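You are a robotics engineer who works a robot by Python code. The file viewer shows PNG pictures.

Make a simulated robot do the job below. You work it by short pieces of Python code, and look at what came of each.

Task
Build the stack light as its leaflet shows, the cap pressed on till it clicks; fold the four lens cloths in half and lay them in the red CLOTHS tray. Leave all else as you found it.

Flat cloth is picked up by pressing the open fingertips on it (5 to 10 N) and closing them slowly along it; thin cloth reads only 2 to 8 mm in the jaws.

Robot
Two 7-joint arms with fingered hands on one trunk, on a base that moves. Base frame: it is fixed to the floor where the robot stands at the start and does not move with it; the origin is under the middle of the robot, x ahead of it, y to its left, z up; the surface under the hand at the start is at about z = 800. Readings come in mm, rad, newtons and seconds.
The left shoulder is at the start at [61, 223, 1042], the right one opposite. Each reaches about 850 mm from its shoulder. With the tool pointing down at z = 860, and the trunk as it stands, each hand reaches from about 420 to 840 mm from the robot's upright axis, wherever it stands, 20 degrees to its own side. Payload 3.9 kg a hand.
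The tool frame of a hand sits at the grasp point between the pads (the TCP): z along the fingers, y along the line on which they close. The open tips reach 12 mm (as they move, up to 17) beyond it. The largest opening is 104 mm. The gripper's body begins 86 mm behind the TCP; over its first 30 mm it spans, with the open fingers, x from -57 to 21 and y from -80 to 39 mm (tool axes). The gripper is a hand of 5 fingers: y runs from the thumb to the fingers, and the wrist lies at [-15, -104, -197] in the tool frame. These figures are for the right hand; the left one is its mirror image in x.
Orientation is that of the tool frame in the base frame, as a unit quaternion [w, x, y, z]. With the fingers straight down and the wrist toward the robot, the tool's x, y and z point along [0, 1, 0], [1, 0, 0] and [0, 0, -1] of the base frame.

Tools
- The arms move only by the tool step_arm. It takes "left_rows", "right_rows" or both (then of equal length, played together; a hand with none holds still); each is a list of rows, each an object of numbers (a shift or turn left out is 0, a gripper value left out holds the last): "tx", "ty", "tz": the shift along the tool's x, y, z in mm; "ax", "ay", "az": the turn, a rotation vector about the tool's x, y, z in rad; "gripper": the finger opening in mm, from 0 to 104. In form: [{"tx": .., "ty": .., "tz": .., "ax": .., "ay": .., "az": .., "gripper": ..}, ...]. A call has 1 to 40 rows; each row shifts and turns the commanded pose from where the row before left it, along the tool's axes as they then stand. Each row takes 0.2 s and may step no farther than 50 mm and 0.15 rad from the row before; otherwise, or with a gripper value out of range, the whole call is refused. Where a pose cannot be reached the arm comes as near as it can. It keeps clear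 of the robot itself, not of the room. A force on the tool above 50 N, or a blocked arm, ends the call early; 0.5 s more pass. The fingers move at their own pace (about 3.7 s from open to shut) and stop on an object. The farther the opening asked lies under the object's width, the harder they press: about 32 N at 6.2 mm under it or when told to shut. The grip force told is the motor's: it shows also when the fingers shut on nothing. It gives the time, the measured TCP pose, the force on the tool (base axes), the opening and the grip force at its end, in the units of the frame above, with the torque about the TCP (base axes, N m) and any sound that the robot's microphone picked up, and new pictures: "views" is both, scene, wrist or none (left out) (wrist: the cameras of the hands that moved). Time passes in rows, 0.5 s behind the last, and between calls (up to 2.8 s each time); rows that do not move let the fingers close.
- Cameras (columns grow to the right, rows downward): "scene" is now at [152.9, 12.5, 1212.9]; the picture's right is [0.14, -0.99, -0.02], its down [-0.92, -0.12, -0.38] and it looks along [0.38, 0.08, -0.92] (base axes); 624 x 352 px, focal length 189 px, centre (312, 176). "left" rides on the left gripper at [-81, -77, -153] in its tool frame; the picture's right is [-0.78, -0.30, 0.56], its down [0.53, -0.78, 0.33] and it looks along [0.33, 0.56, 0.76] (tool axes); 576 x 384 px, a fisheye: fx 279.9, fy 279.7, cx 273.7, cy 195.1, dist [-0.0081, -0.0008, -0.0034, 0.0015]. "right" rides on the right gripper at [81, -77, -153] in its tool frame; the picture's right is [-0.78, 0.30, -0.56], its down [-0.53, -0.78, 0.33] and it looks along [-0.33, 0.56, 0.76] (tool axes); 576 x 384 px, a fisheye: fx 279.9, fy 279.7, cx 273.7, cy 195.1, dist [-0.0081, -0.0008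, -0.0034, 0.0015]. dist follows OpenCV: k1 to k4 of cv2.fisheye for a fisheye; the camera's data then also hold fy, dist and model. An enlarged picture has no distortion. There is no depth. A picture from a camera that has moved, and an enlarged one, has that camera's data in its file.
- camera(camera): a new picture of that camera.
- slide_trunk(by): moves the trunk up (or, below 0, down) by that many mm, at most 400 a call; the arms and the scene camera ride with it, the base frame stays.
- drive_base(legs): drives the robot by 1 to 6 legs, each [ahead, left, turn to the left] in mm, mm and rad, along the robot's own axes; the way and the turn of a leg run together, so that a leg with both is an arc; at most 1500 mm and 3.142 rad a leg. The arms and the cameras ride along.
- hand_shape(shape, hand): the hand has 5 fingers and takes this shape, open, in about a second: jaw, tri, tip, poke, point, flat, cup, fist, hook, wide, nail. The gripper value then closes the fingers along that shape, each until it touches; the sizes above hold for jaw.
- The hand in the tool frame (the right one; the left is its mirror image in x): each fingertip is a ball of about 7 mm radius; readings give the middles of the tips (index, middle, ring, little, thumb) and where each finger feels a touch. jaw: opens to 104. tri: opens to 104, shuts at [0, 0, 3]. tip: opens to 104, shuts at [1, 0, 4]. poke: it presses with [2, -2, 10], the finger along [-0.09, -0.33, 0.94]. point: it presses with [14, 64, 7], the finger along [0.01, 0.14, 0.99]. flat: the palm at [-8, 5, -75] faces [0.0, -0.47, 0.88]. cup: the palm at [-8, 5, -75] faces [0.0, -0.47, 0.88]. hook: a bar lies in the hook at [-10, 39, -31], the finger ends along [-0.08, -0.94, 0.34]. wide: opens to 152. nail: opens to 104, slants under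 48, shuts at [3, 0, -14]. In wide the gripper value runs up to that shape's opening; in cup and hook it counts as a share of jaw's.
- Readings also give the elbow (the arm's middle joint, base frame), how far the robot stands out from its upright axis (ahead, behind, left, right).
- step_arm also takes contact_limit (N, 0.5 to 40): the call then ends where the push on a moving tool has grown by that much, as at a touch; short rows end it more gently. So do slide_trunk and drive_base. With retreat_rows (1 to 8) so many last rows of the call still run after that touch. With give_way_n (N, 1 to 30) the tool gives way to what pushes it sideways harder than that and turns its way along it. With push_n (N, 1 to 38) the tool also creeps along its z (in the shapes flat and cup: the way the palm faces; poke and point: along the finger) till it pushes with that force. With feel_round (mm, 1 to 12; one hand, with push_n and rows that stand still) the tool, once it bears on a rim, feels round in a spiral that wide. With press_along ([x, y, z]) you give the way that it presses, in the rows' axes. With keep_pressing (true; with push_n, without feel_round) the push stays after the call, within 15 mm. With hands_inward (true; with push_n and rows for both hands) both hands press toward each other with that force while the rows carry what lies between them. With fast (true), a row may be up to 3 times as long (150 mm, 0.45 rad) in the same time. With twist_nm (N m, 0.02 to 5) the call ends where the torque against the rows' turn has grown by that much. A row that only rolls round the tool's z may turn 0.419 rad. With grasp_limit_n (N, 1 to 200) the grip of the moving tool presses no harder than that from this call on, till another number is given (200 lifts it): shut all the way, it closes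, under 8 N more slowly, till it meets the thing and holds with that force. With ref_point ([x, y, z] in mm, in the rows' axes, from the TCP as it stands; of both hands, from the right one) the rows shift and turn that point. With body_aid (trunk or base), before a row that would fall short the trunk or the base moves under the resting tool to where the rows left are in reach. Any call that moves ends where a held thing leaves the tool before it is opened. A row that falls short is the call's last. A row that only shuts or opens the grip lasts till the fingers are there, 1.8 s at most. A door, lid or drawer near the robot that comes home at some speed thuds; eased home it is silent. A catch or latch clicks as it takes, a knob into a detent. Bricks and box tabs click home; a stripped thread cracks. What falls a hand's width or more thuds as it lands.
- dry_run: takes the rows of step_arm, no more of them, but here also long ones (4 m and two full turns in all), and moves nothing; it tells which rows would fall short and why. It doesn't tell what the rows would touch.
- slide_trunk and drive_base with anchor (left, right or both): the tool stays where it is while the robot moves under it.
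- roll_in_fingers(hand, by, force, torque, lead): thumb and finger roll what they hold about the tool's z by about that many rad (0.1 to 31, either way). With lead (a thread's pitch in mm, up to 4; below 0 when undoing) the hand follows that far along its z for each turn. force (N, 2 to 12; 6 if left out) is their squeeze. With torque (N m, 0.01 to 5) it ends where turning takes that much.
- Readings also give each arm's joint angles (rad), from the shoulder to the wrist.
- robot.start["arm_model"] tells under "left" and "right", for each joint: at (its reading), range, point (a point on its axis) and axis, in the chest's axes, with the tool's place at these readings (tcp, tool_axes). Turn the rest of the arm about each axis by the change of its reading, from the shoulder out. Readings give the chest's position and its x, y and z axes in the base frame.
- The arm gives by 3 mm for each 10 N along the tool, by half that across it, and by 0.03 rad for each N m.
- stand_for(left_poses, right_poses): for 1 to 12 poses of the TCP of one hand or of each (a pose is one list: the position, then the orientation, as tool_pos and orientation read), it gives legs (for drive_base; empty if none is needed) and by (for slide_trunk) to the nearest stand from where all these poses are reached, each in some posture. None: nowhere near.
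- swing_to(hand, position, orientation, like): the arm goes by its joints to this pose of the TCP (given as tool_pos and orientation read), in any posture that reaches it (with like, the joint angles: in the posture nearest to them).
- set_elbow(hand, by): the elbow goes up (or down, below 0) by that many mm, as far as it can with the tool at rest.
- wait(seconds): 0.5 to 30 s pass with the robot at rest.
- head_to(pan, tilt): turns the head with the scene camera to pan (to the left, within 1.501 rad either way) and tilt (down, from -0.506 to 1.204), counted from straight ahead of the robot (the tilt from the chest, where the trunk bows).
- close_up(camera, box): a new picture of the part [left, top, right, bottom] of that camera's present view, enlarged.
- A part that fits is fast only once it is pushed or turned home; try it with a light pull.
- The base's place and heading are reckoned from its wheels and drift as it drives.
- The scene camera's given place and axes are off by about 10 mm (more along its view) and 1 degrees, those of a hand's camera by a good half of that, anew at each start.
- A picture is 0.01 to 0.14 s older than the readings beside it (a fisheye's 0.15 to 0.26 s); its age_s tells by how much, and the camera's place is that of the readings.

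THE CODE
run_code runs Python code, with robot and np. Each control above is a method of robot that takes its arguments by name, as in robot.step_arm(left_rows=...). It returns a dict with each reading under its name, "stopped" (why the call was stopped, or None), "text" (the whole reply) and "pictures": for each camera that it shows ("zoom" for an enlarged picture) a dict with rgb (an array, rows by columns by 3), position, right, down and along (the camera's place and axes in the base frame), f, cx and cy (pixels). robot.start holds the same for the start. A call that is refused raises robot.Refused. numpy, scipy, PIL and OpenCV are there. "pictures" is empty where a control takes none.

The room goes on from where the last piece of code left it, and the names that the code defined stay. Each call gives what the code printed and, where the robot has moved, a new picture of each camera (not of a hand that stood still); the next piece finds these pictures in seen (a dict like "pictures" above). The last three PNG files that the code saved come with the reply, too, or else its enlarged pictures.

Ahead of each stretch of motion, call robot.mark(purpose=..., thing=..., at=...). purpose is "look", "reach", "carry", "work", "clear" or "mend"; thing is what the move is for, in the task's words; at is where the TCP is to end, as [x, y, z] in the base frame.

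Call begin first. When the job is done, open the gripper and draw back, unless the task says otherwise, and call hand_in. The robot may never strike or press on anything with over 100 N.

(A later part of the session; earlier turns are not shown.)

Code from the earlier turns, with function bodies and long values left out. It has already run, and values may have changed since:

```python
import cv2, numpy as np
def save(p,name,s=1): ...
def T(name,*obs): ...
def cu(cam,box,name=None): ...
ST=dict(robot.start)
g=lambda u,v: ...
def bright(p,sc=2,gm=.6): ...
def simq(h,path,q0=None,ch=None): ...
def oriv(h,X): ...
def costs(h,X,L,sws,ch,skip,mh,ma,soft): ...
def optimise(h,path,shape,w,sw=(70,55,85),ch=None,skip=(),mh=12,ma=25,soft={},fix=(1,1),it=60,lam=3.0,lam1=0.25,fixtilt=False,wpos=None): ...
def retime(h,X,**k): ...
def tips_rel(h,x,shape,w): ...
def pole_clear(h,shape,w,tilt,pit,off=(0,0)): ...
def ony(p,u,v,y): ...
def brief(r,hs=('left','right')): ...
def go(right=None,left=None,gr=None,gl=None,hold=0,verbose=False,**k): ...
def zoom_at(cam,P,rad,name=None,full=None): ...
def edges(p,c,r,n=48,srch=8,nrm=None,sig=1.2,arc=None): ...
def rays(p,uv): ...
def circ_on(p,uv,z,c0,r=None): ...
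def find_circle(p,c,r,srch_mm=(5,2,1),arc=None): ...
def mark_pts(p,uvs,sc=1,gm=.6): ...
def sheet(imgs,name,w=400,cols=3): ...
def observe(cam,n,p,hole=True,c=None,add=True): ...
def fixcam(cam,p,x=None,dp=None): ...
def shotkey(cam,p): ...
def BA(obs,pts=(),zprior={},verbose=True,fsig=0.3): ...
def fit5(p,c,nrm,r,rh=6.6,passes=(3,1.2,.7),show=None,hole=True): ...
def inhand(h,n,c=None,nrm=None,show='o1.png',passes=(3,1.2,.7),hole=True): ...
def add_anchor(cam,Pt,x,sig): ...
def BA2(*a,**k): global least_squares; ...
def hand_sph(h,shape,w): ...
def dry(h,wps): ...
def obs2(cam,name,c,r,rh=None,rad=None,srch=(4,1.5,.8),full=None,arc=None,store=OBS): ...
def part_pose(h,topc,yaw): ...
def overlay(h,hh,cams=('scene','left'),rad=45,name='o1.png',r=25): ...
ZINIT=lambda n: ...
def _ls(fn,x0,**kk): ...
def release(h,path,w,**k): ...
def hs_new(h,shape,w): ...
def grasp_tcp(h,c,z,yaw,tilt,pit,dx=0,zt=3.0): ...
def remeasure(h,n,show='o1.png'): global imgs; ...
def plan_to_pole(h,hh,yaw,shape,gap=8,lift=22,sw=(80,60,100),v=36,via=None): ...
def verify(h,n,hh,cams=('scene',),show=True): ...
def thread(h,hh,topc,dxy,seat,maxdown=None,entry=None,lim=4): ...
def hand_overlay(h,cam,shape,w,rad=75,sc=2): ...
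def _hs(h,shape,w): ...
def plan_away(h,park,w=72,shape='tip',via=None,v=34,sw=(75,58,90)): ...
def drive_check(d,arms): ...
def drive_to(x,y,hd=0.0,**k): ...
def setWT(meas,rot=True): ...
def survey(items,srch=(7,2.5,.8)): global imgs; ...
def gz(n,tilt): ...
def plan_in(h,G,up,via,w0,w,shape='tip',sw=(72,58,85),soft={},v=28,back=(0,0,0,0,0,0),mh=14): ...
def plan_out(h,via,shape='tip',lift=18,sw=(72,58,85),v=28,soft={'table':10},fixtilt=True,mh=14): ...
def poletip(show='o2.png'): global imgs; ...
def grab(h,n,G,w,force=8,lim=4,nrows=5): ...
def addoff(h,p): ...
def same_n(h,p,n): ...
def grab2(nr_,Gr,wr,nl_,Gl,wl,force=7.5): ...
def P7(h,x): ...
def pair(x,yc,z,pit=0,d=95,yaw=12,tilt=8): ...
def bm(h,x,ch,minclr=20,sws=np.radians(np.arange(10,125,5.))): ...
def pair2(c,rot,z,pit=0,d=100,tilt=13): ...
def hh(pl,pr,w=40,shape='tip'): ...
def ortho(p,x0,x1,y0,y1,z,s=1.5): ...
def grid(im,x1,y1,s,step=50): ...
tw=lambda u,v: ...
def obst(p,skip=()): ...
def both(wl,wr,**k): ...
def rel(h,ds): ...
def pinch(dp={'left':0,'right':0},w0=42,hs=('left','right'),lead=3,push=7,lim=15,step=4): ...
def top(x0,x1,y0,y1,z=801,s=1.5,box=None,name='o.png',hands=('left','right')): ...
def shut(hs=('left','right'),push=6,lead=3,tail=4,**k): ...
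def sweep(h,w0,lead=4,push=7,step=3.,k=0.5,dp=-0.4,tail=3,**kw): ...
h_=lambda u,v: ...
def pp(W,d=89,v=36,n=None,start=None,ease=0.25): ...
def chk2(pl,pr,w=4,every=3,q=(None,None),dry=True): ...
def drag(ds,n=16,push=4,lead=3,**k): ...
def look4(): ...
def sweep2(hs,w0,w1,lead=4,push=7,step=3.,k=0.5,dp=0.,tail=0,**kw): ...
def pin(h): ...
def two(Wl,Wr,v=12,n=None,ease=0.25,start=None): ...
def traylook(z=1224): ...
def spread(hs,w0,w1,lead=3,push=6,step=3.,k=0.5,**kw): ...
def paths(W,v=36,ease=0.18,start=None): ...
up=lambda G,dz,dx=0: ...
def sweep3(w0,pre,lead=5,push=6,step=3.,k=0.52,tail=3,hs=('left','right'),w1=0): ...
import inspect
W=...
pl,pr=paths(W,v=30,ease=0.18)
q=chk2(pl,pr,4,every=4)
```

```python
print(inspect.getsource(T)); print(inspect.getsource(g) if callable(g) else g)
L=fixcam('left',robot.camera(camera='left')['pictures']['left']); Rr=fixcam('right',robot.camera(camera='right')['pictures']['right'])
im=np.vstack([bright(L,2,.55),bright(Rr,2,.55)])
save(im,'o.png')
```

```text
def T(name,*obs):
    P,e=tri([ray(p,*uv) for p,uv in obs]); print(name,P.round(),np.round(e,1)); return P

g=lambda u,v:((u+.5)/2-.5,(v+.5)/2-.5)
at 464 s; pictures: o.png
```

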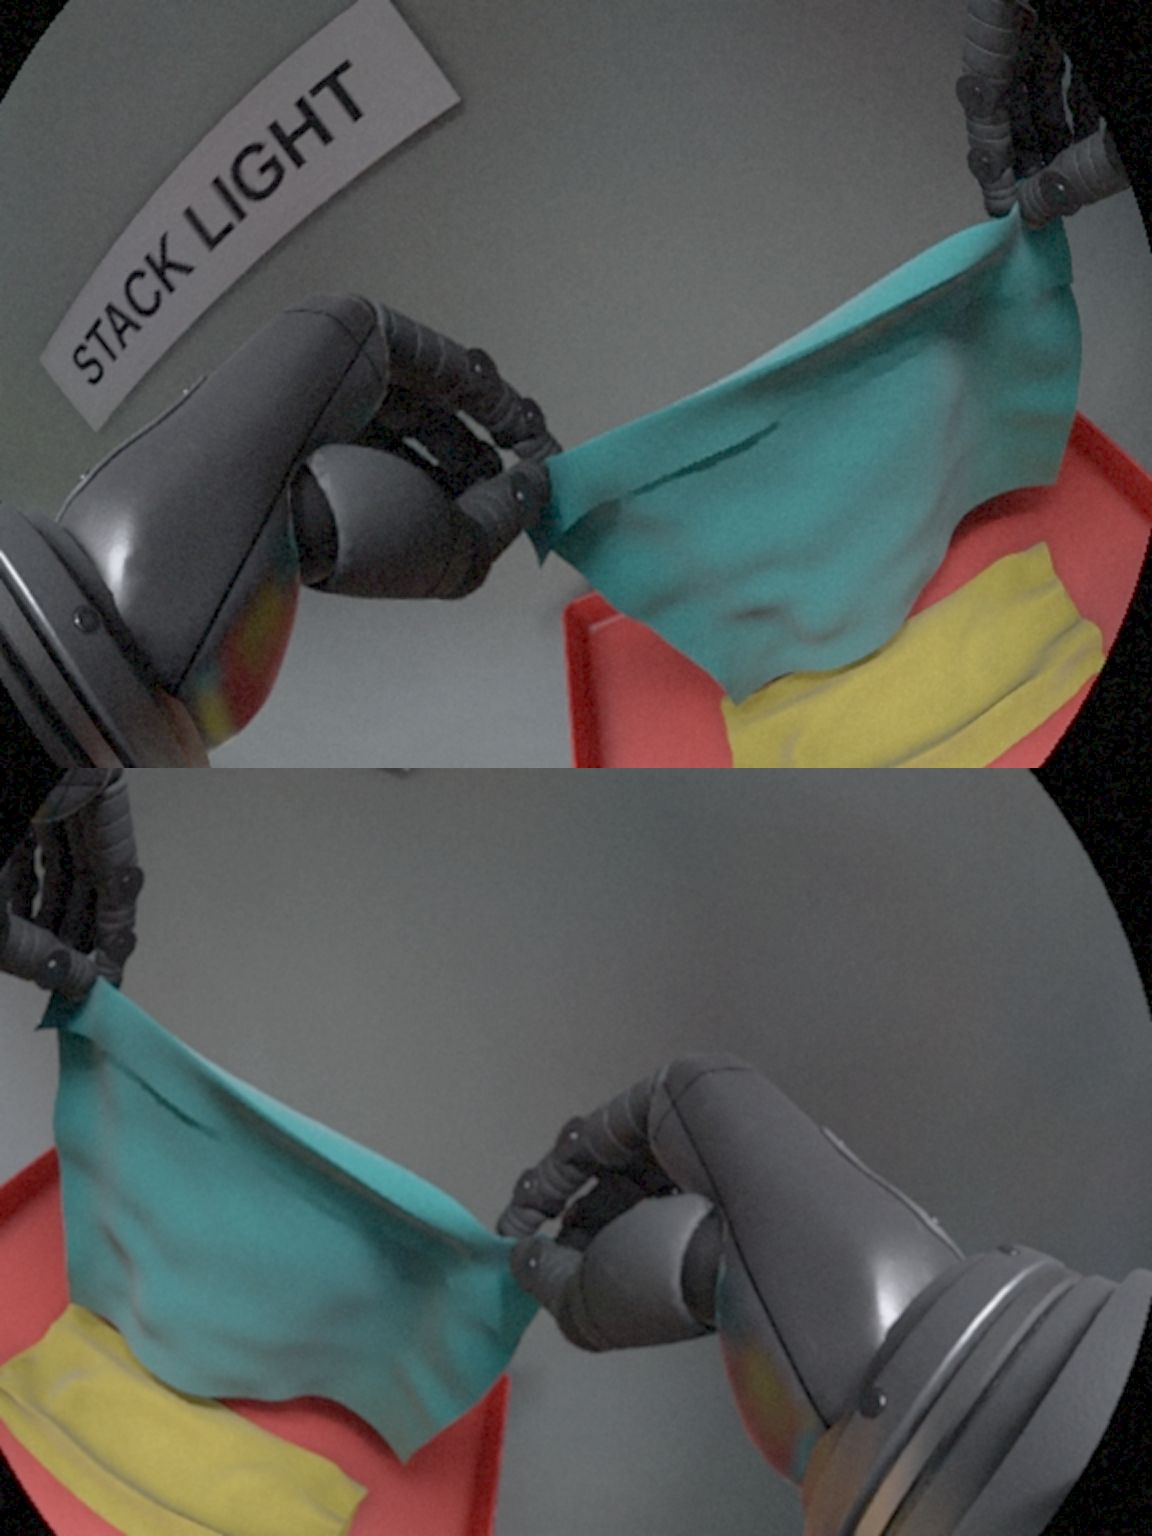

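```python
S=fixcam('scene',cu('scene',[250,0,450,140]))
gr_=lambda u,v:g(u,v-768)
T('BL',(L,g(738,706)),(S,g(445,436)))
T('BR',(L,g(1057,485)),(Rr,gr_(405,1463)),(S,g(868,420)))
T('hemL',(L,g(542,566)),(Rr,gr_(37,1029)))
T('hemR',(L,g(1071,283)),(S,g(978,44)))
print(pin('left'),pin('right'))
```

```text
BL [ 490. -248. 1269.] [0.7 0.7]
BR [ 489. -475. 1287.] [1.4 1.  1.2]
hemL [ 479. -231. 1452.] [0.5 0.5]
hemR [ 469. -463. 1438.] [0.7 0.7]
[ 488.25932203 -242.12910741 1477.97037133] [ 477.44785157 -450.14110041 1476.95400569]
at 464 s; pictures: 972_zoom.png
```

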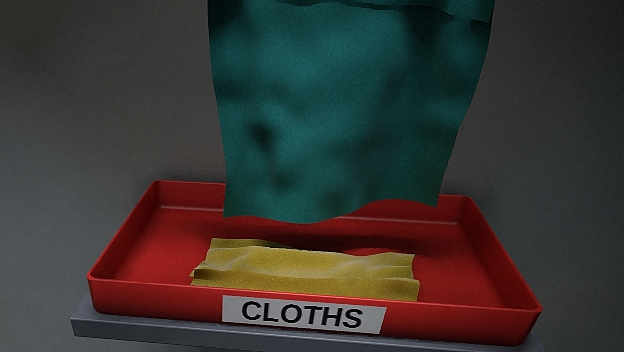

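```python
def pd(x,z,pit,dxr=0,dzr=0,yc=-343,tilt=8,d=105,rot=-2.3,ya=0):
    P=pair2([x,yc],rot,z,pit,d,tilt); P['right'][0]+=dxr; P['right'][2]+=dzr; P['left'][3]-=ya; P['right'][3]+=ya; return P
robot.mark(purpose='work',thing='teal lens cloth',at=[540,-345,1290])
W=[pd(476,1456,29,0,-15,-342),pd(492,1432,28,0,-17,-342),pd(528,1395,27,0,-17,-343),pd(572,1354,25,0,-17,-345),pd(602,1326,22,0,-17,-346),
   pd(594,1318,19,2,-17,-346),pd(562,1310,13,7,-16,-345),pd(535,1295,7,11,-13,-344)]
pl,pr=paths(W,v=14,ease=0.12)
print(len(pl))
q=chk2(pl,pr,4,every=2)
```

```text
25
0 [482, -240, 1475, -3, 7, 30] wall:134 rim:221 | sw 67 arm rim:150 rim:205 rim:251 | j6 0.64
2 [481, -239, 1469, -3, 8, 30] wall:136 rim:215 | sw 67 arm rim:149 rim:205 rim:249 | j6 0.63
4 [481, -237, 1454, -2, 8, 29] wall:135 rim:200 | sw 67 arm rim:145 rim:198 rim:240 | j6 0.63
6 [496, -237, 1432, -2, 8, 28] wall:119 rim:180 | sw 67 arm rim:140 rim:182 rim:221 | j6 0.67
8 [514, -237, 1412, -2, 8, 27] wall:100 rim:162 | sw 66 arm rim:130 rim:166 rim:202 | j2 0.68
10 [534, -238, 1393, -2, 8, 27] wall:80 rim:145 | sw 66 arm rim:119 rim:150 rim:183 | j2 0.66
12 [554, -239, 1375, -2, 8, 26] wall:60 rim:123 | sw 66 arm rim:107 rim:135 rim:165 | j2 0.63
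14 [573, -240, 1357, -2, 8, 25] wall:39 rim:97 | sw 65 arm rim:98 rim:121 rim:147 | j2 0.58
16 [597, -241, 1338, -2, 8, 24] wall:14 rim:71 | sw 64 arm rim:94 rim:110 rim:129 | j2 0.50
18 [600, -241, 1319, -2, 8, 20] wall:7 rim:52 | sw 63 arm rim:96 rim:108 rim:122 | j2 0.44
20 [574, -240, 1312, -2, 8, 14] wall:29 rim:58 | sw 63 arm rim:95 rim:110 rim:129 | j2 0.49
22 [550, -240, 1302, -2, 8, 9] wall:49 rim:69 | sw 63 arm rim:92 rim:111 rim:132 | j2 0.53
24 [539, -239, 1295, -2, 8, 7] wall:58 shelf:62 | sw 63 arm rim:90 rim:109 rim:132 | j2 0.54
0 [473, -450, 1476, -2, 8, 30] wall:139 rim:219 | sw 60 arm rim:133 rim:192 rim:245 | j6 0.60
2 [472, -448, 1463, -2, 8, 30] wall:140 rim:207 | sw 61 arm rim:129 rim:189 rim:239 | j6 0.59
4 [472, -447, 1438, -2, 8, 29] wall:139 rim:184 | sw 62 arm shelf:124 rim:179 rim:224 | j6 0.59
6 [488, -447, 1415, -2, 8, 28] wall:122 rim:163 | sw 62 arm shelf:118 rim:162 rim:205 | j6 0.63
8 [506, -447, 1395, -2, 8, 27] wall:104 rim:145 | sw 62 arm rim:109 rim:146 rim:186 | j6 0.68
10 [525, -448, 1376, -2, 8, 27] wall:83 rim:129 | sw 62 arm rim:96 rim:131 rim:167 | j6 0.74
12 [545, -449, 1358, -2, 8, 26] wall:63 rim:109 | sw 62 arm rim:84 rim:116 rim:149 | j2 0.79
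14 [565, -450, 1340, -2, 8, 25] wall:42 rim:82 | sw 61 arm rim:74 rim:101 rim:131 | j2 0.75
16 [589, -451, 1321, -2, 8, 24] wall:17 rim:55 | sw 61 arm rim:67 rim:88 rim:113 | j2 0.68
18 [593, -451, 1302, -2, 8, 20] wall:9 rim:35 | sw 60 arm rim:65 rim:83 rim:105 | j2 0.64
20 [572, -450, 1296, -2, 8, 14] wall:26 rim:43 | sw 60 arm rim:69 rim:88 rim:112 | j2 0.66
22 [551, -449, 1288, -2, 8, 9] wall:43 shelf:55 | sw 60 arm rim:70 rim:91 rim:116 | j2 0.67
24 [542, -449, 1282, -2, 8, 7] shelf:49 wall:51 | sw 60 arm rim:70 rim:91 rim:116 | j6 0.65
hands 32.0
every row is in reach
at 464 s; pictures: scene
```

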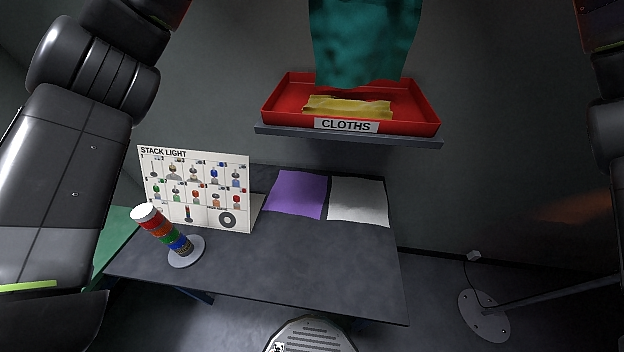

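```python
W=[pd(468,1458,30,0,-14,-342),pd(482,1432,30,0,-17,-342),pd(517,1395,30,0,-17,-343),pd(560,1354,30,0,-17,-345),pd(590,1326,28,0,-17,-346),
   pd(582,1318,24,2,-17,-346),pd(552,1310,15,7,-16,-345),pd(526,1295,7,11,-13,-344)]
pl,pr=paths(W,v=14,ease=0.12)
q=chk2(pl,pr,4,every=3)
robot.mark(purpose='work',thing='teal lens cloth',at=[530,-345,1290])
if q[2]:
    go(left=pl,right=pr,hold=2)
    ps=traylook()
```

```text
0 [482, -240, 1475, -3, 7, 30] wall:134 rim:221 | sw 67 arm rim:150 rim:205 rim:251 | j6 0.64
3 [473, -237, 1463, -2, 8, 30] wall:144 rim:210 | sw 67 arm rim:147 rim:205 rim:248 | j6 0.62
6 [486, -237, 1433, -2, 8, 30] wall:131 rim:181 | sw 67 arm shelf:139 rim:183 rim:224 | j6 0.66
9 [513, -238, 1403, -2, 8, 30] wall:104 rim:154 | sw 67 arm rim:122 rim:159 rim:194 | j2 0.72
12 [541, -239, 1376, -2, 8, 30] wall:76 rim:130 | sw 67 arm rim:101 rim:133 rim:164 | j2 0.69
15 [571, -240, 1348, -2, 8, 30] wall:45 rim:92 | sw 67 arm rim:82 rim:107 rim:134 | j2 0.65
18 [590, -241, 1320, -2, 8, 26] wall:23 rim:58 | sw 65 arm rim:73 rim:93 rim:116 | j2 0.58
21 [552, -240, 1308, -2, 8, 14] wall:51 rim:73 | sw 65 arm rim:87 rim:109 rim:133 | j2 0.57
24 [530, -239, 1295, -2, 8, 7] shelf:62 rim:64 | sw 64 arm rim:88 rim:111 rim:135 | j2 0.57
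0 [473, -450, 1476, -2, 8, 30] wall:139 rim:219 | sw 60 arm rim:133 rim:192 rim:245 | j6 0.60
3 [464, -447, 1452, -2, 8, 30] wall:148 rim:197 | sw 62 arm rim:127 rim:188 rim:235 | j6 0.58
6 [477, -447, 1416, -2, 8, 30] wall:135 rim:164 | sw 63 arm shelf:117 rim:165 rim:208 | j6 0.63
9 [504, -448, 1386, -2, 8, 30] wall:108 rim:138 | sw 63 arm rim:101 rim:141 rim:177 | j6 0.71
12 [533, -449, 1359, -2, 8, 30] wall:79 rim:114 | sw 63 arm rim:82 rim:114 rim:147 | j6 0.81
15 [563, -450, 1331, -2, 8, 30] wall:49 rim:77 | sw 63 arm rim:63 rim:88 rim:118 | j2 0.80
18 [583, -451, 1303, -2, 8, 26] wall:25 rim:42 | sw 62 arm rim:51 rim:73 rim:101 | j2 0.74
21 [551, -450, 1292, -2, 8, 14] wall:46 rim:58 | sw 61 arm rim:65 rim:90 rim:116 | j2 0.72
24 [533, -449, 1282, -2, 8, 7] shelf:49 rim:54 | sw 61 arm rim:69 rim:92 rim:119 | j6 0.63
hands 32.0
every row is in reach
t 469.1 stopped: None | base [-153.9, -291.1, -0.018] chest [-178.8, -295.7, 1273.4] [0.9999, -0.0162, -0.0033]
   left_mean force [0.21, -2.57, -1.04]
   right_mean force [-0.55, 1.99, -0.22]
   right [531.9, -449.5, 1281.8, -2.4, 8.1, 6.8] F [-0.5, 2.2, -0.3] T [0.07, -0.14, -0.01] w 2.1 ff 32.2 sw 59 E [167.0, -609.0, 1312.0] q [1.658, 0.312, -0.981, 0.953, 0.941, -1.395, 0.581]
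   left [530.0, -239.4, 1294.7, -2.1, 8.0, 6.8] F [0.4, -2.7, -1.1] T [0.06, 0.0, 0.02] w 3.2 ff 31.6 sw 63 E [182.0, -40.0, 1331.0] q [1.716, 0.168, -1.028, 0.866, 0.955, -1.384, 0.621]
   > left joints allow a turn about the tool's z of: [0.873, -0.698]
   > right joints allow a turn about the tool's z of: [0.873, -0.873]
at 470 s; pictures: scene, right, left, z.png, o.png
```

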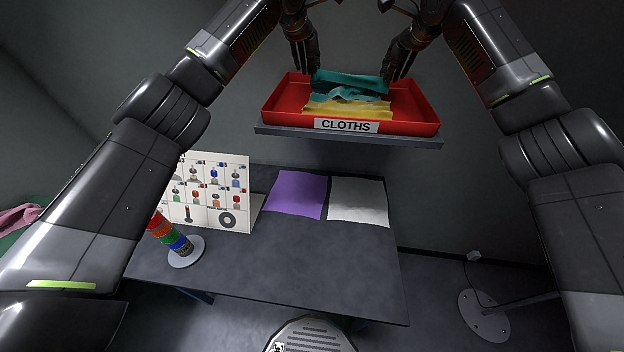

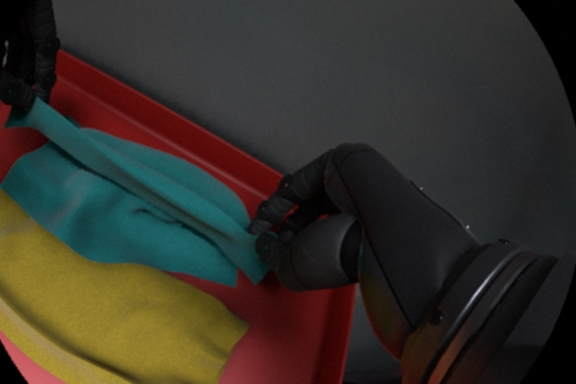

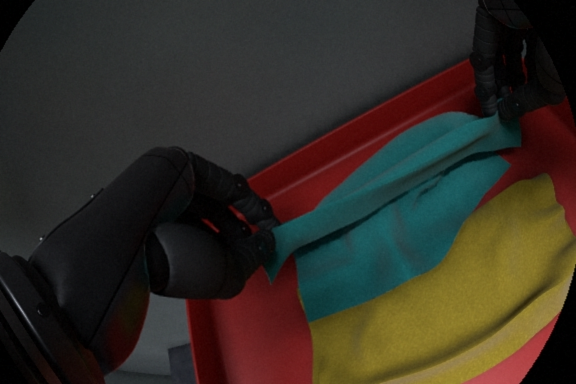

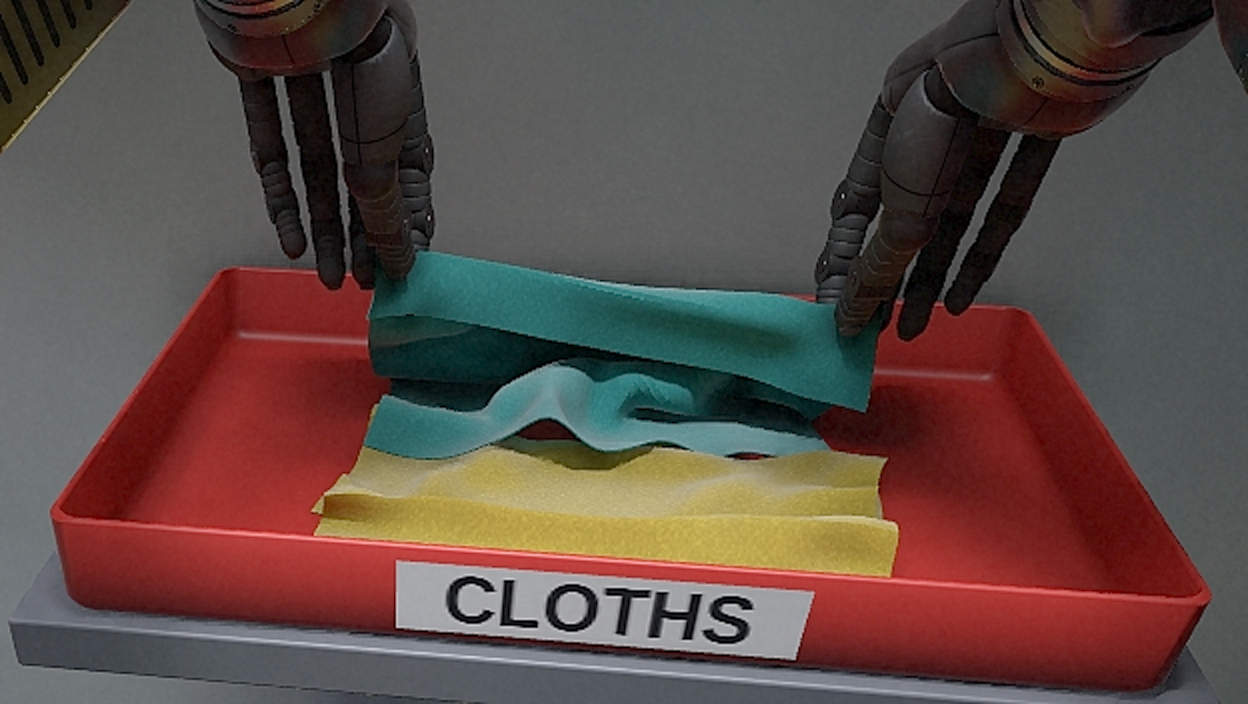

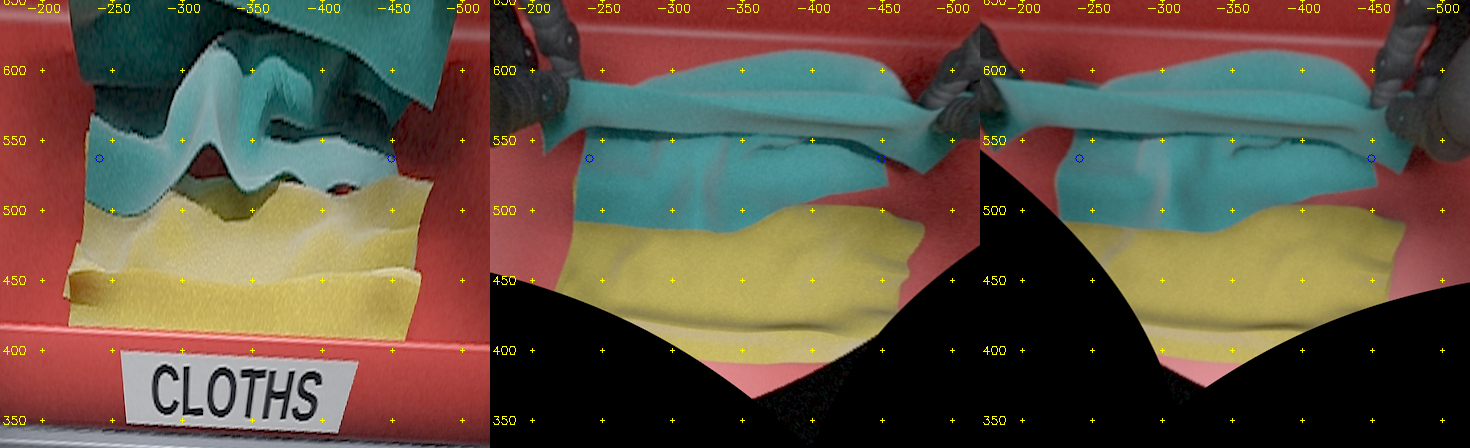

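```python
W=[pd(530,1345,14,4,-15,-343,6,105,ya=0.5),pd(522,1410,22,0,-17,-343,3,105.5,ya=1.5),pd(505,1468,27,0,-17,-342,1,106,ya=2.5),pd(460,1478,28,0,-17,-341,0.5,106,ya=3)]
pl,pr=paths(W,v=22,ease=0.2)
q=chk2(pl,pr,4,every=3); print(hh(pl,pr,4,'jaw'))
```

```text
0 [530, -239, 1295, -2, 8, 7] shelf:62 rim:64 | sw 63 arm rim:87 rim:109 rim:133 | j2 0.57
3 [534, -238, 1335, -3, 6, 13] wall:68 rim:95 | sw 64 arm rim:106 rim:130 rim:157 | j2 0.57
6 [529, -238, 1395, -4, 4, 20] wall:79 rim:147 | sw 66 arm rim:134 rim:162 rim:195 | j2 0.58
9 [515, -236, 1459, -5, 1, 26] wall:99 rim:207 | sw 67 arm rim:154 rim:194 rim:233 | j2 0.57
12 [472, -235, 1478, -5, 1, 28] wall:143 rim:225 | sw 68 arm rim:155 rim:209 rim:260 | j6 0.56
13 [464, -235, 1478, -5, 1, 28] wall:151 rim:225 | sw 69 arm rim:154 rim:211 rim:264 | j6 0.54
0 [532, -450, 1282, -2, 8, 7] shelf:49 rim:53 | sw 59 arm rim:67 rim:91 rim:118 | j6 0.62
3 [530, -448, 1320, -2, 6, 13] wall:66 rim:82 | sw 60 arm rim:84 rim:110 rim:141 | j6 0.63
6 [521, -448, 1379, -1, 4, 20] wall:82 rim:131 | sw 62 arm rim:108 rim:141 rim:178 | j6 0.63
9 [506, -448, 1442, 0, 1, 26] wall:102 rim:190 | sw 62 arm rim:125 rim:173 rim:217 | j6 0.61
12 [464, -447, 1461, 1, 1, 28] wall:146 rim:208 | sw 63 arm rim:129 rim:188 rim:244 | j6 0.51
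13 [456, -447, 1461, 1, 1, 28] wall:154 rim:208 | sw 63 arm rim:129 rim:191 rim:247 | j6 0.49
hands 7.0
every row is in reach
[32. 31. 28. 24. 21. 17. 14. 11.  9.  8.  7.  7.  7.  7.]
at 470 s; pictures: scene
```

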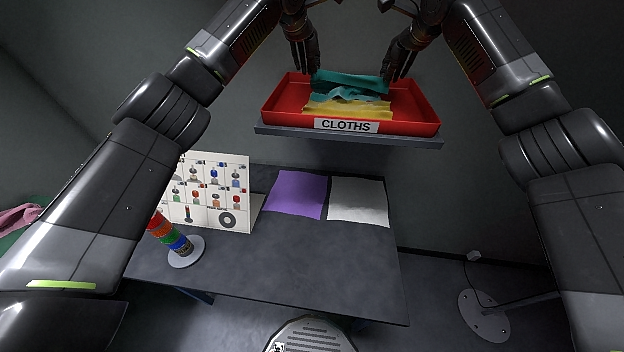

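```python
W=[pd(530,1345,14,4,-15,-343,6,104,ya=0.5),pd(522,1410,22,0,-17,-343,3,104,ya=1.5),pd(505,1468,27,0,-17,-342,1,104,ya=2.5),pd(460,1478,28,0,-17,-341,0.5,104,ya=3)]
pl,pr=paths(W,v=22,ease=0.2)
robot.mark(purpose='mend',thing='teal lens cloth',at=[460,-341,1470])
go(left=pl,right=pr,hold=4)
def hang():
    global L,Rr,S
    L=fixcam('left',robot.camera(camera='left')['pictures']['left']); Rr=fixcam('right',robot.camera(camera='right')['pictures']['right'])
    S=fixcam('scene',cu('scene',[250,0,450,140]))
    save(np.vstack([bright(L,2,.55),bright(Rr,2,.55)]),'o.png'); save(bright(S,2,.7),'z.png')
hang()
```

```text
t 473.4 stopped: None | base [-153.9, -291.1, -0.018] chest [-179.8, -295.7, 1274.2] [0.9999, -0.0162, -0.0025]
   left_mean force [0.23, -2.4, -1.12]
   right_mean force [-0.78, 1.82, -0.53]
   right [454.8, -444.0, 1461.8, 0.8, 0.4, 27.7] F [-0.7, 1.9, -0.5] T [0.09, -0.18, 0.03] w 2.1 ff 32.1 sw 65 E [139.0, -641.0, 1381.0] q [1.888, 0.419, -0.986, 1.319, 0.852, -1.511, 0.681]
   left [463.3, -235.8, 1478.0, -4.9, 0.7, 28.0] F [0.4, -2.3, -1.4] T [0.01, -0.07, 0.01] w 3.2 ff 31.6 sw 70 E [155.0, -9.0, 1405.0] q [1.958, 0.264, -1.042, 1.176, 0.862, -1.471, 0.709]
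   > left joints allow a turn about the tool's z of: [1.222, -1.222]
   > right joints allow a turn about the tool's z of: [1.396, -1.396]
at 474 s; pictures: scene, right, left, o.png, z.png
```

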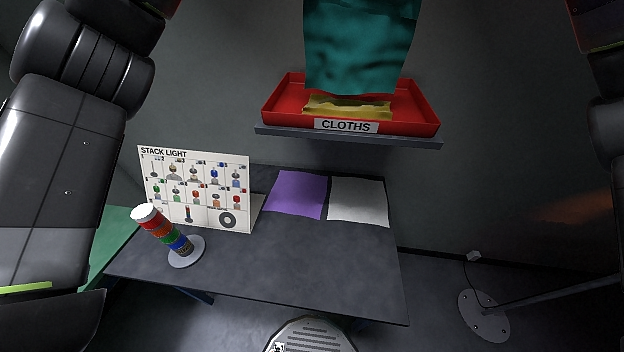

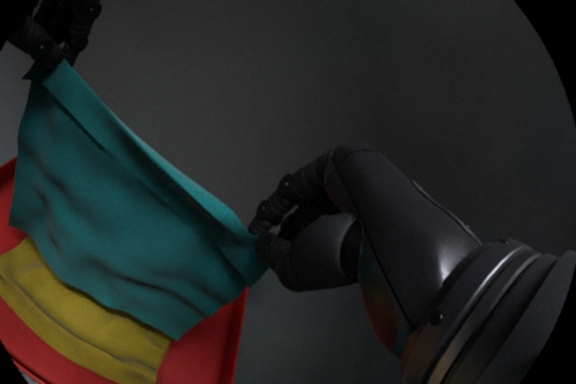

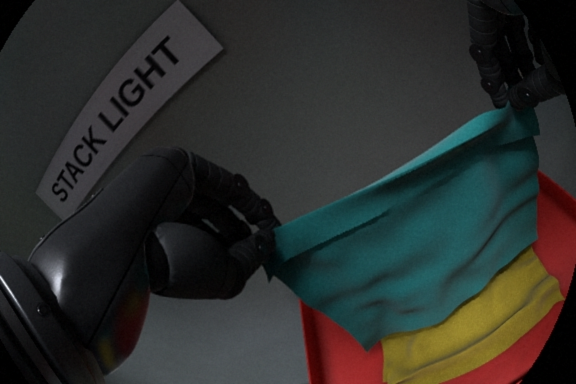

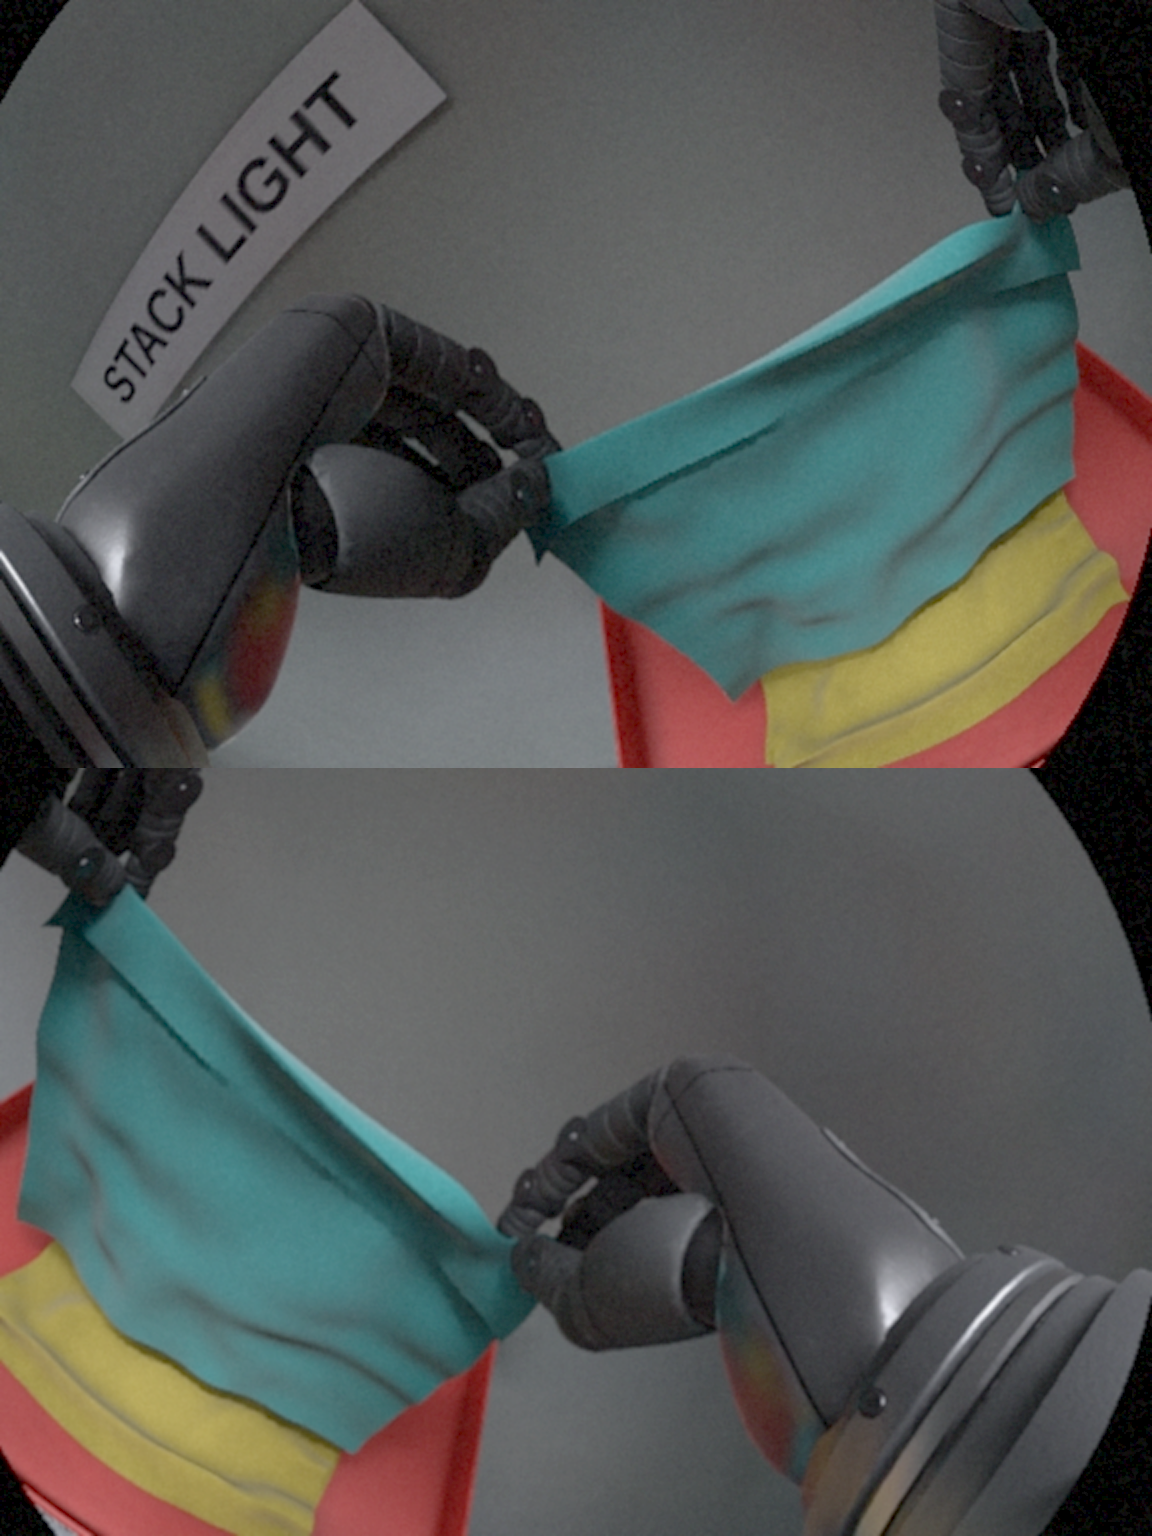

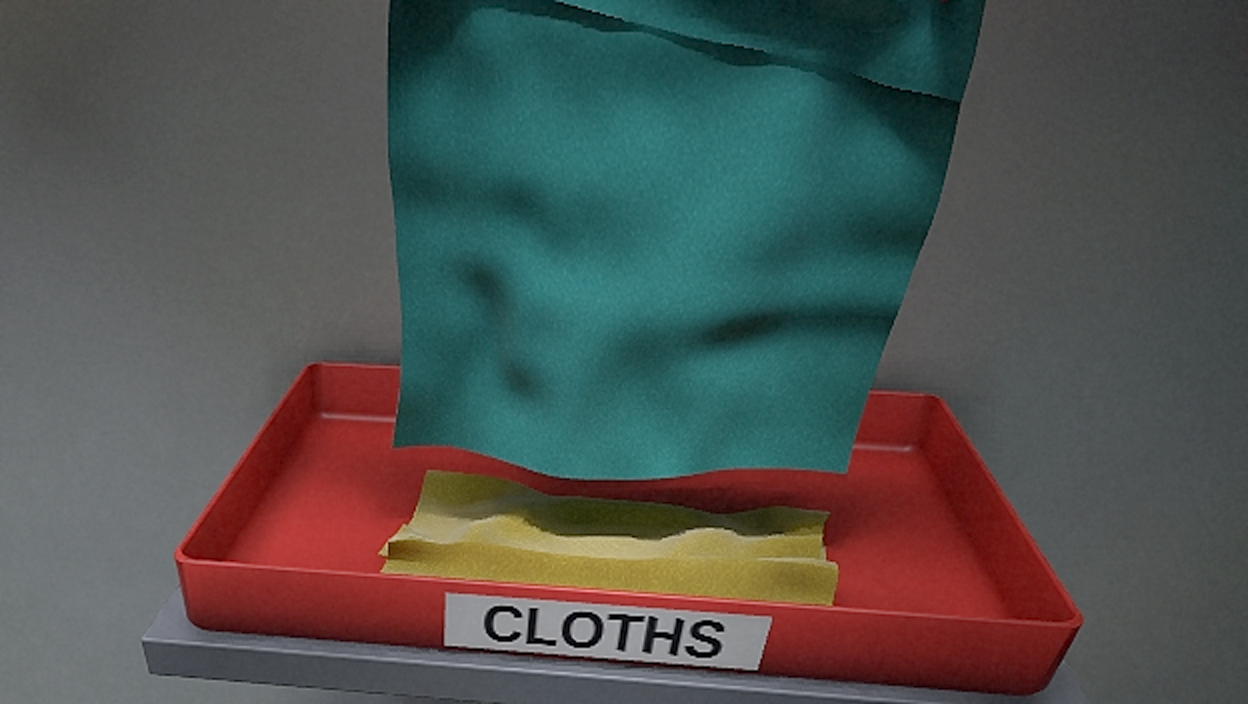

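```python
T('BL',(L,g(734,702)),(Rr,gr_(17,1218)),(S,g(394,446)))
T('BR',(L,g(1075,476)),(Rr,gr_(351,1454)),(S,g(847,472)))
T('hemL',(L,g(539,565)),(Rr,gr_(47,924)))
T('hemR',(L,g(1080,269)),(S,g(959,102)),(Rr,gr_(497,1343)))
print(pin('left'),pin('right'))
```

```text
BL [ 467. -221. 1273.] [0.5 0.5 0.1]
BR [ 458. -460. 1272.] [2.  2.1 1.2]
hemL [ 460. -223. 1456.] [1.1 1.1]
hemR [ 449. -457. 1424.] [0.5 0.1 0.5]
[ 469.63170397 -237.70441592 1481.05781373] [ 459.67480317 -444.06560903 1461.9327196 ]
at 474 s; pictures: none, as the robot has not moved
```

```python
k=dict(tilt=0.5,d=104,ya=3)
W=[pd(464,1452,29,0,-17,-342,**k),pd(486,1426,30,0,-17,-343,**k),pd(521,1392,30,0,-17,-344,**k),pd(561,1354,30,0,-17,-345,**k),pd(590,1326,28,0,-17,-346,**k),
   pd(582,1317,24,2,-17,-346,**k),pd(552,1308,15,7,-16,-345,**k),pd(528,1293,7,11,-13,-344,**k)]
pl,pr=paths(W,v=12,ease=0.12)
q=chk2(pl,pr,4,every=4)
robot.mark(purpose='work',thing='teal lens cloth',at=[530,-345,1290])
if q[2]:
    go(left=pl,right=pr,hold=2)
    ps=traylook()
```

```text
0 [463, -236, 1478, -5, 1, 28] wall:152 rim:226 | sw 70 arm rim:157 rim:215 rim:266 | j6 0.54
4 [469, -238, 1449, -5, 0, 29] wall:147 rim:199 | sw 71 arm rim:145 rim:202 rim:246 | j6 0.57
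8 [501, -239, 1415, -5, 0, 30] wall:117 rim:169 | sw 70 arm rim:133 rim:172 rim:211 | j6 0.67
12 [533, -240, 1384, -5, 0, 30] wall:84 rim:141 | sw 70 arm rim:111 rim:144 rim:178 | j2 0.67
16 [566, -241, 1353, -5, 0, 30] wall:51 rim:99 | sw 70 arm rim:89 rim:116 rim:144 | j2 0.63
20 [591, -242, 1321, -5, 0, 26] wall:23 rim:59 | sw 69 arm rim:78 rim:98 rim:120 | j2 0.54
24 [549, -241, 1304, -5, 0, 13] wall:53 shelf:71 | sw 68 arm rim:92 rim:113 rim:137 | j2 0.53
27 [532, -240, 1293, -5, 0, 7] shelf:60 wall:65 | sw 67 arm rim:94 rim:114 rim:138 | j2 0.52
0 [455, -444, 1462, 1, 0, 28] wall:155 rim:210 | sw 65 arm rim:132 rim:195 rim:251 | j6 0.50
4 [461, -446, 1432, 1, 0, 29] wall:150 rim:181 | sw 65 arm shelf:125 rim:183 rim:230 | j6 0.54
8 [492, -447, 1398, 1, 0, 30] wall:120 rim:151 | sw 66 arm rim:113 rim:154 rim:195 | j6 0.64
12 [525, -448, 1367, 1, 0, 30] wall:87 rim:124 | sw 66 arm rim:90 rim:126 rim:161 | j6 0.75
16 [558, -449, 1336, 1, 0, 30] wall:54 rim:85 | sw 66 arm rim:69 rim:97 rim:128 | j2 0.79
20 [583, -450, 1304, 1, 0, 26] wall:25 rim:43 | sw 65 arm rim:55 rim:77 rim:104 | j2 0.72
24 [549, -449, 1289, 1, 0, 13] wall:48 shelf:55 | sw 64 arm rim:70 rim:93 rim:120 | j2 0.69
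27 [535, -448, 1280, 1, 0, 7] shelf:47 wall:57 | sw 64 arm rim:73 rim:95 rim:122 | j6 0.62
hands -2.0
every row is in reach
t 480.4 stopped: None | base [-153.9, -291.1, -0.018] chest [-178.7, -295.8, 1274.5] [0.9999, -0.0162, -0.0034]
   left_mean force [0.09, -2.09, -1.04]
   right_mean force [-0.96, 1.66, 0.19]
   right [536.8, -448.3, 1279.6, 0.6, 0.4, 7.3] F [-0.8, 1.4, 0.3] T [0.09, -0.1, 0.02] w 1.8 ff 31.9 sw 63 E [169.0, -596.0, 1323.0] q [1.688, 0.272, -1.044, 0.908, 0.911, -1.395, 0.503]
   left [533.5, -241.6, 1293.2, -5.7, 0.5, 7.0] F [-0.3, -2.2, -0.9] T [0.02, -0.08, 0.04] w 3.2 ff 32.0 sw 65 E [182.0, -58.0, 1340.0] q [1.742, 0.115, -1.068, 0.801, 0.923, -1.391, 0.518]
   > left joints allow a turn about the tool's z of: [0.698, -0.698]
   > right joints allow a turn about the tool's z of: [0.873, -0.698]
at 481 s; pictures: scene, right, left, z.png, o.png
```

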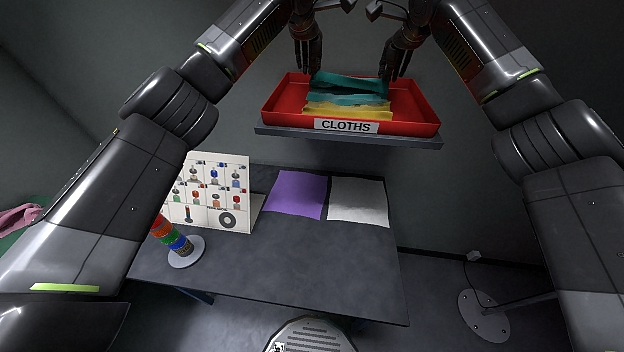

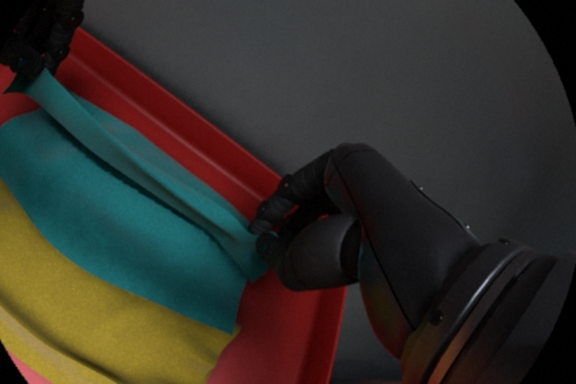

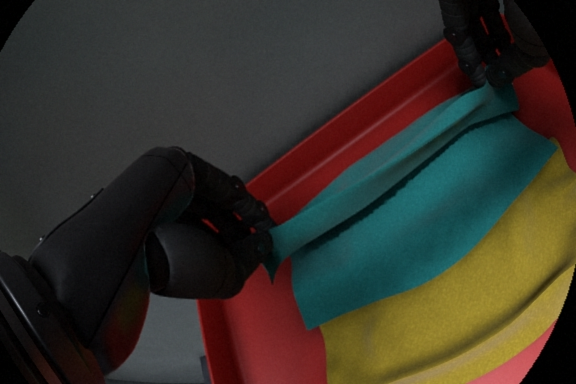

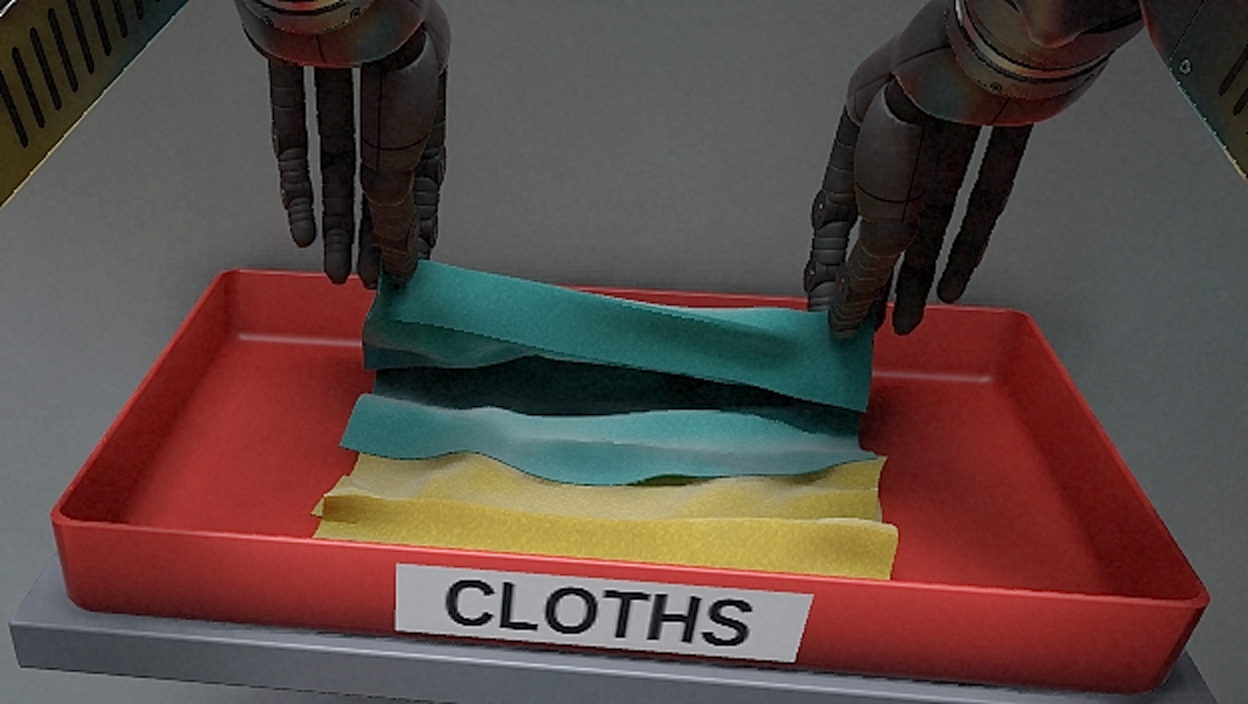

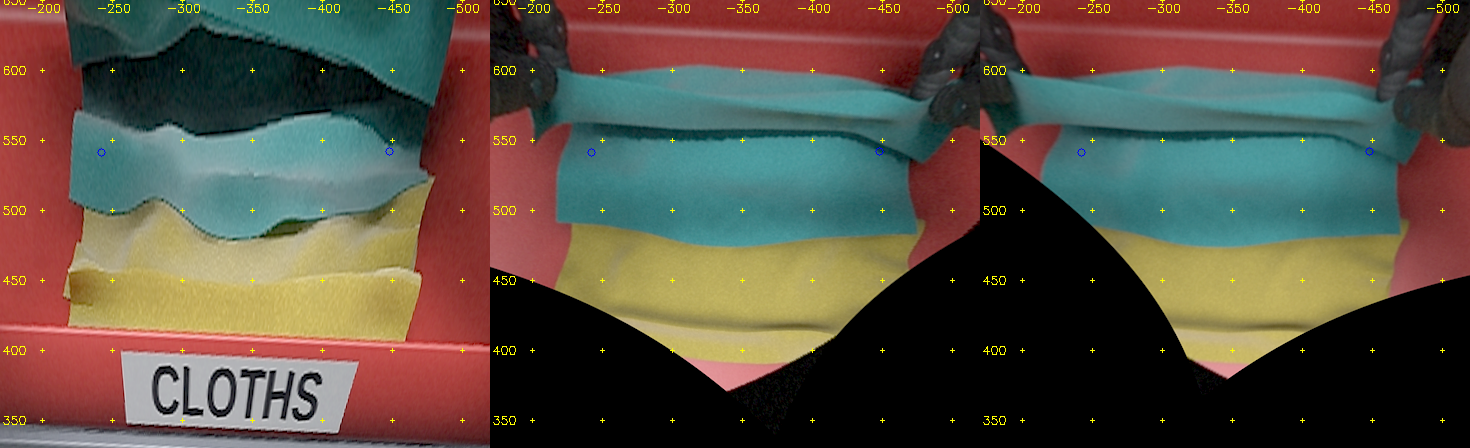

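```python
S,L,Rr=ps
T('BL',(L,(307,330)),(S,g(340,446)))
T('BR',(L,(558,148)),(Rr,(232,334)),(S,g(878,458)))
T('hemL',(L,(273,284)),(Rr,(4,93)))
T('hemR',(L,(518,110)),(Rr,(253,283)),(S,g(866,412)))
T('yellow fold R',(Rr,(241,326)),(S,g(887,457)))
print(pin('left'),pin('right'))
```

```text
BL [ 489. -222. 1232.] [0.5 0.5]
BR [ 479. -462. 1242.] [1.  0.5 0.9]
hemL [ 521. -229. 1272.] [0.6 0.6]
hemR [ 525. -464. 1243.] [1.5 0.7 1. ]
yellow fold R [ 489. -469. 1239.] [0.4 0.4]
[ 540.82436376 -242.25387524 1293.62413761] [ 541.87858362 -447.98286935 1278.69003209]
at 481 s; pictures: none, as the robot has not moved
```

```python
k=dict(tilt=1.5,d=104,ya=3)
W=[pd(515,1286,-3,4,-5,-342,**k),pd(500,1272,-10,2,4,-341,**k),pd(503,1262,-10,5,3,-341,**k),pd(511,1254,-8,8,3,-341,**k)]
pl,pr=paths(W,v=8,ease=0.2)
q=chk2(pl,pr,4,every=2)
```

```text
0 [534, -242, 1293, -6, 0, 7] shelf:60 wall:64 | sw 65 arm rim:93 rim:112 rim:136 | j2 0.51
2 [528, -240, 1291, -5, 1, 3] shelf:59 wall:66 | sw 64 arm rim:100 rim:117 rim:138 | j2 0.48
4 [518, -238, 1285, -5, 2, -3] shelf:52 rim:61 | sw 63 arm rim:112 rim:124 rim:140 | j2 0.41
6 [506, -237, 1275, -5, 2, -9] shelf:41 rim:56 | sw 63 arm rim:121 rim:128 rim:138 | j4 0.34
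8 [506, -237, 1264, -5, 2, -10] shelf:30 rim:52 | sw 63 arm rim:111 rim:119 rim:129 | j4 0.36
10 [513, -237, 1255, -5, 2, -9] shelf:21 rim:51 | sw 63 arm rim:101 rim:110 rim:121 | j2 0.38
11 [515, -237, 1254, -5, 2, -8] shelf:20 rim:51 | sw 63 arm rim:99 rim:108 rim:120 | j2 0.38
0 [537, -448, 1280, 1, 0, 7] shelf:47 wall:55 | sw 63 arm rim:71 rim:93 rim:120 | j6 0.62
2 [528, -447, 1281, 1, 1, 3] shelf:49 rim:58 | sw 62 arm rim:79 rim:100 rim:126 | j6 0.56
4 [514, -446, 1281, 1, 2, -3] shelf:48 rim:58 | sw 61 arm rim:92 rim:109 rim:132 | j6 0.48
6 [499, -445, 1278, 1, 2, -9] shelf:44 rim:56 | sw 61 arm rim:102 rim:116 rim:134 | j6 0.40
8 [502, -445, 1267, 1, 2, -10] shelf:33 rim:52 | sw 61 arm rim:95 rim:109 rim:126 | j6 0.42
10 [512, -445, 1258, 1, 2, -9] shelf:24 rim:51 | sw 61 arm rim:89 rim:102 rim:119 | j6 0.46
11 [515, -445, 1257, 1, 2, -8] shelf:23 rim:51 | sw 61 arm rim:87 rim:100 rim:117 | j6 0.48
hands -3.0
every row is in reach
at 482 s; pictures: scene
```

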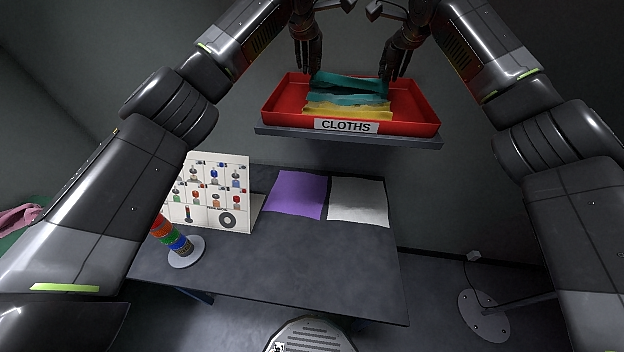

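```python
k=dict(tilt=2.5,d=104,ya=3)
W=[pd(515,1286,-3,4,-5,-342,**k),pd(500,1272,-10,2,4,-341,**k),pd(503,1262,-10,5,3,-341,**k),pd(511,1254,-8,8,3,-341,**k)]
pl,pr=paths(W,v=8,ease=0.2)
robot.mark(purpose='work',thing='teal lens cloth',at=[515,-341,1255])
go(left=pl,right=pr,hold=2)
ps=traylook()
```

```text
t 484.3 stopped: None | base [-153.9, -291.1, -0.018] chest [-178.7, -295.8, 1273.0] [0.9999, -0.0162, -0.0035]
   left_mean force [0.14, -2.89, -0.82]
   right_mean force [-0.66, 2.08, -0.55]
   right [514.5, -445.1, 1257.4, 0.5, 2.6, -8.2] F [-0.7, 2.2, -0.6] T [0.11, -0.15, 0.0] w 1.8 ff 32.2 sw 60 E [173.0, -553.0, 1342.0] q [1.749, 0.14, -1.011, 0.581, 1.016, -1.543, 0.354]
   left [516.2, -237.0, 1253.8, -5.1, 2.4, -7.9] F [0.2, -3.1, -0.8] T [0.03, -0.02, 0.04] w 3.2 ff 32.2 sw 69 E [178.0, -97.0, 1356.0] q [1.799, -0.002, -1.143, 0.457, 1.133, -1.473, 0.37]
   > left joints allow a turn about the tool's z of: [0.349, -0.349]
   > right joints allow a turn about the tool's z of: [0.524, -0.349]
at 485 s; pictures: scene, right, left, z.png, o.png
```

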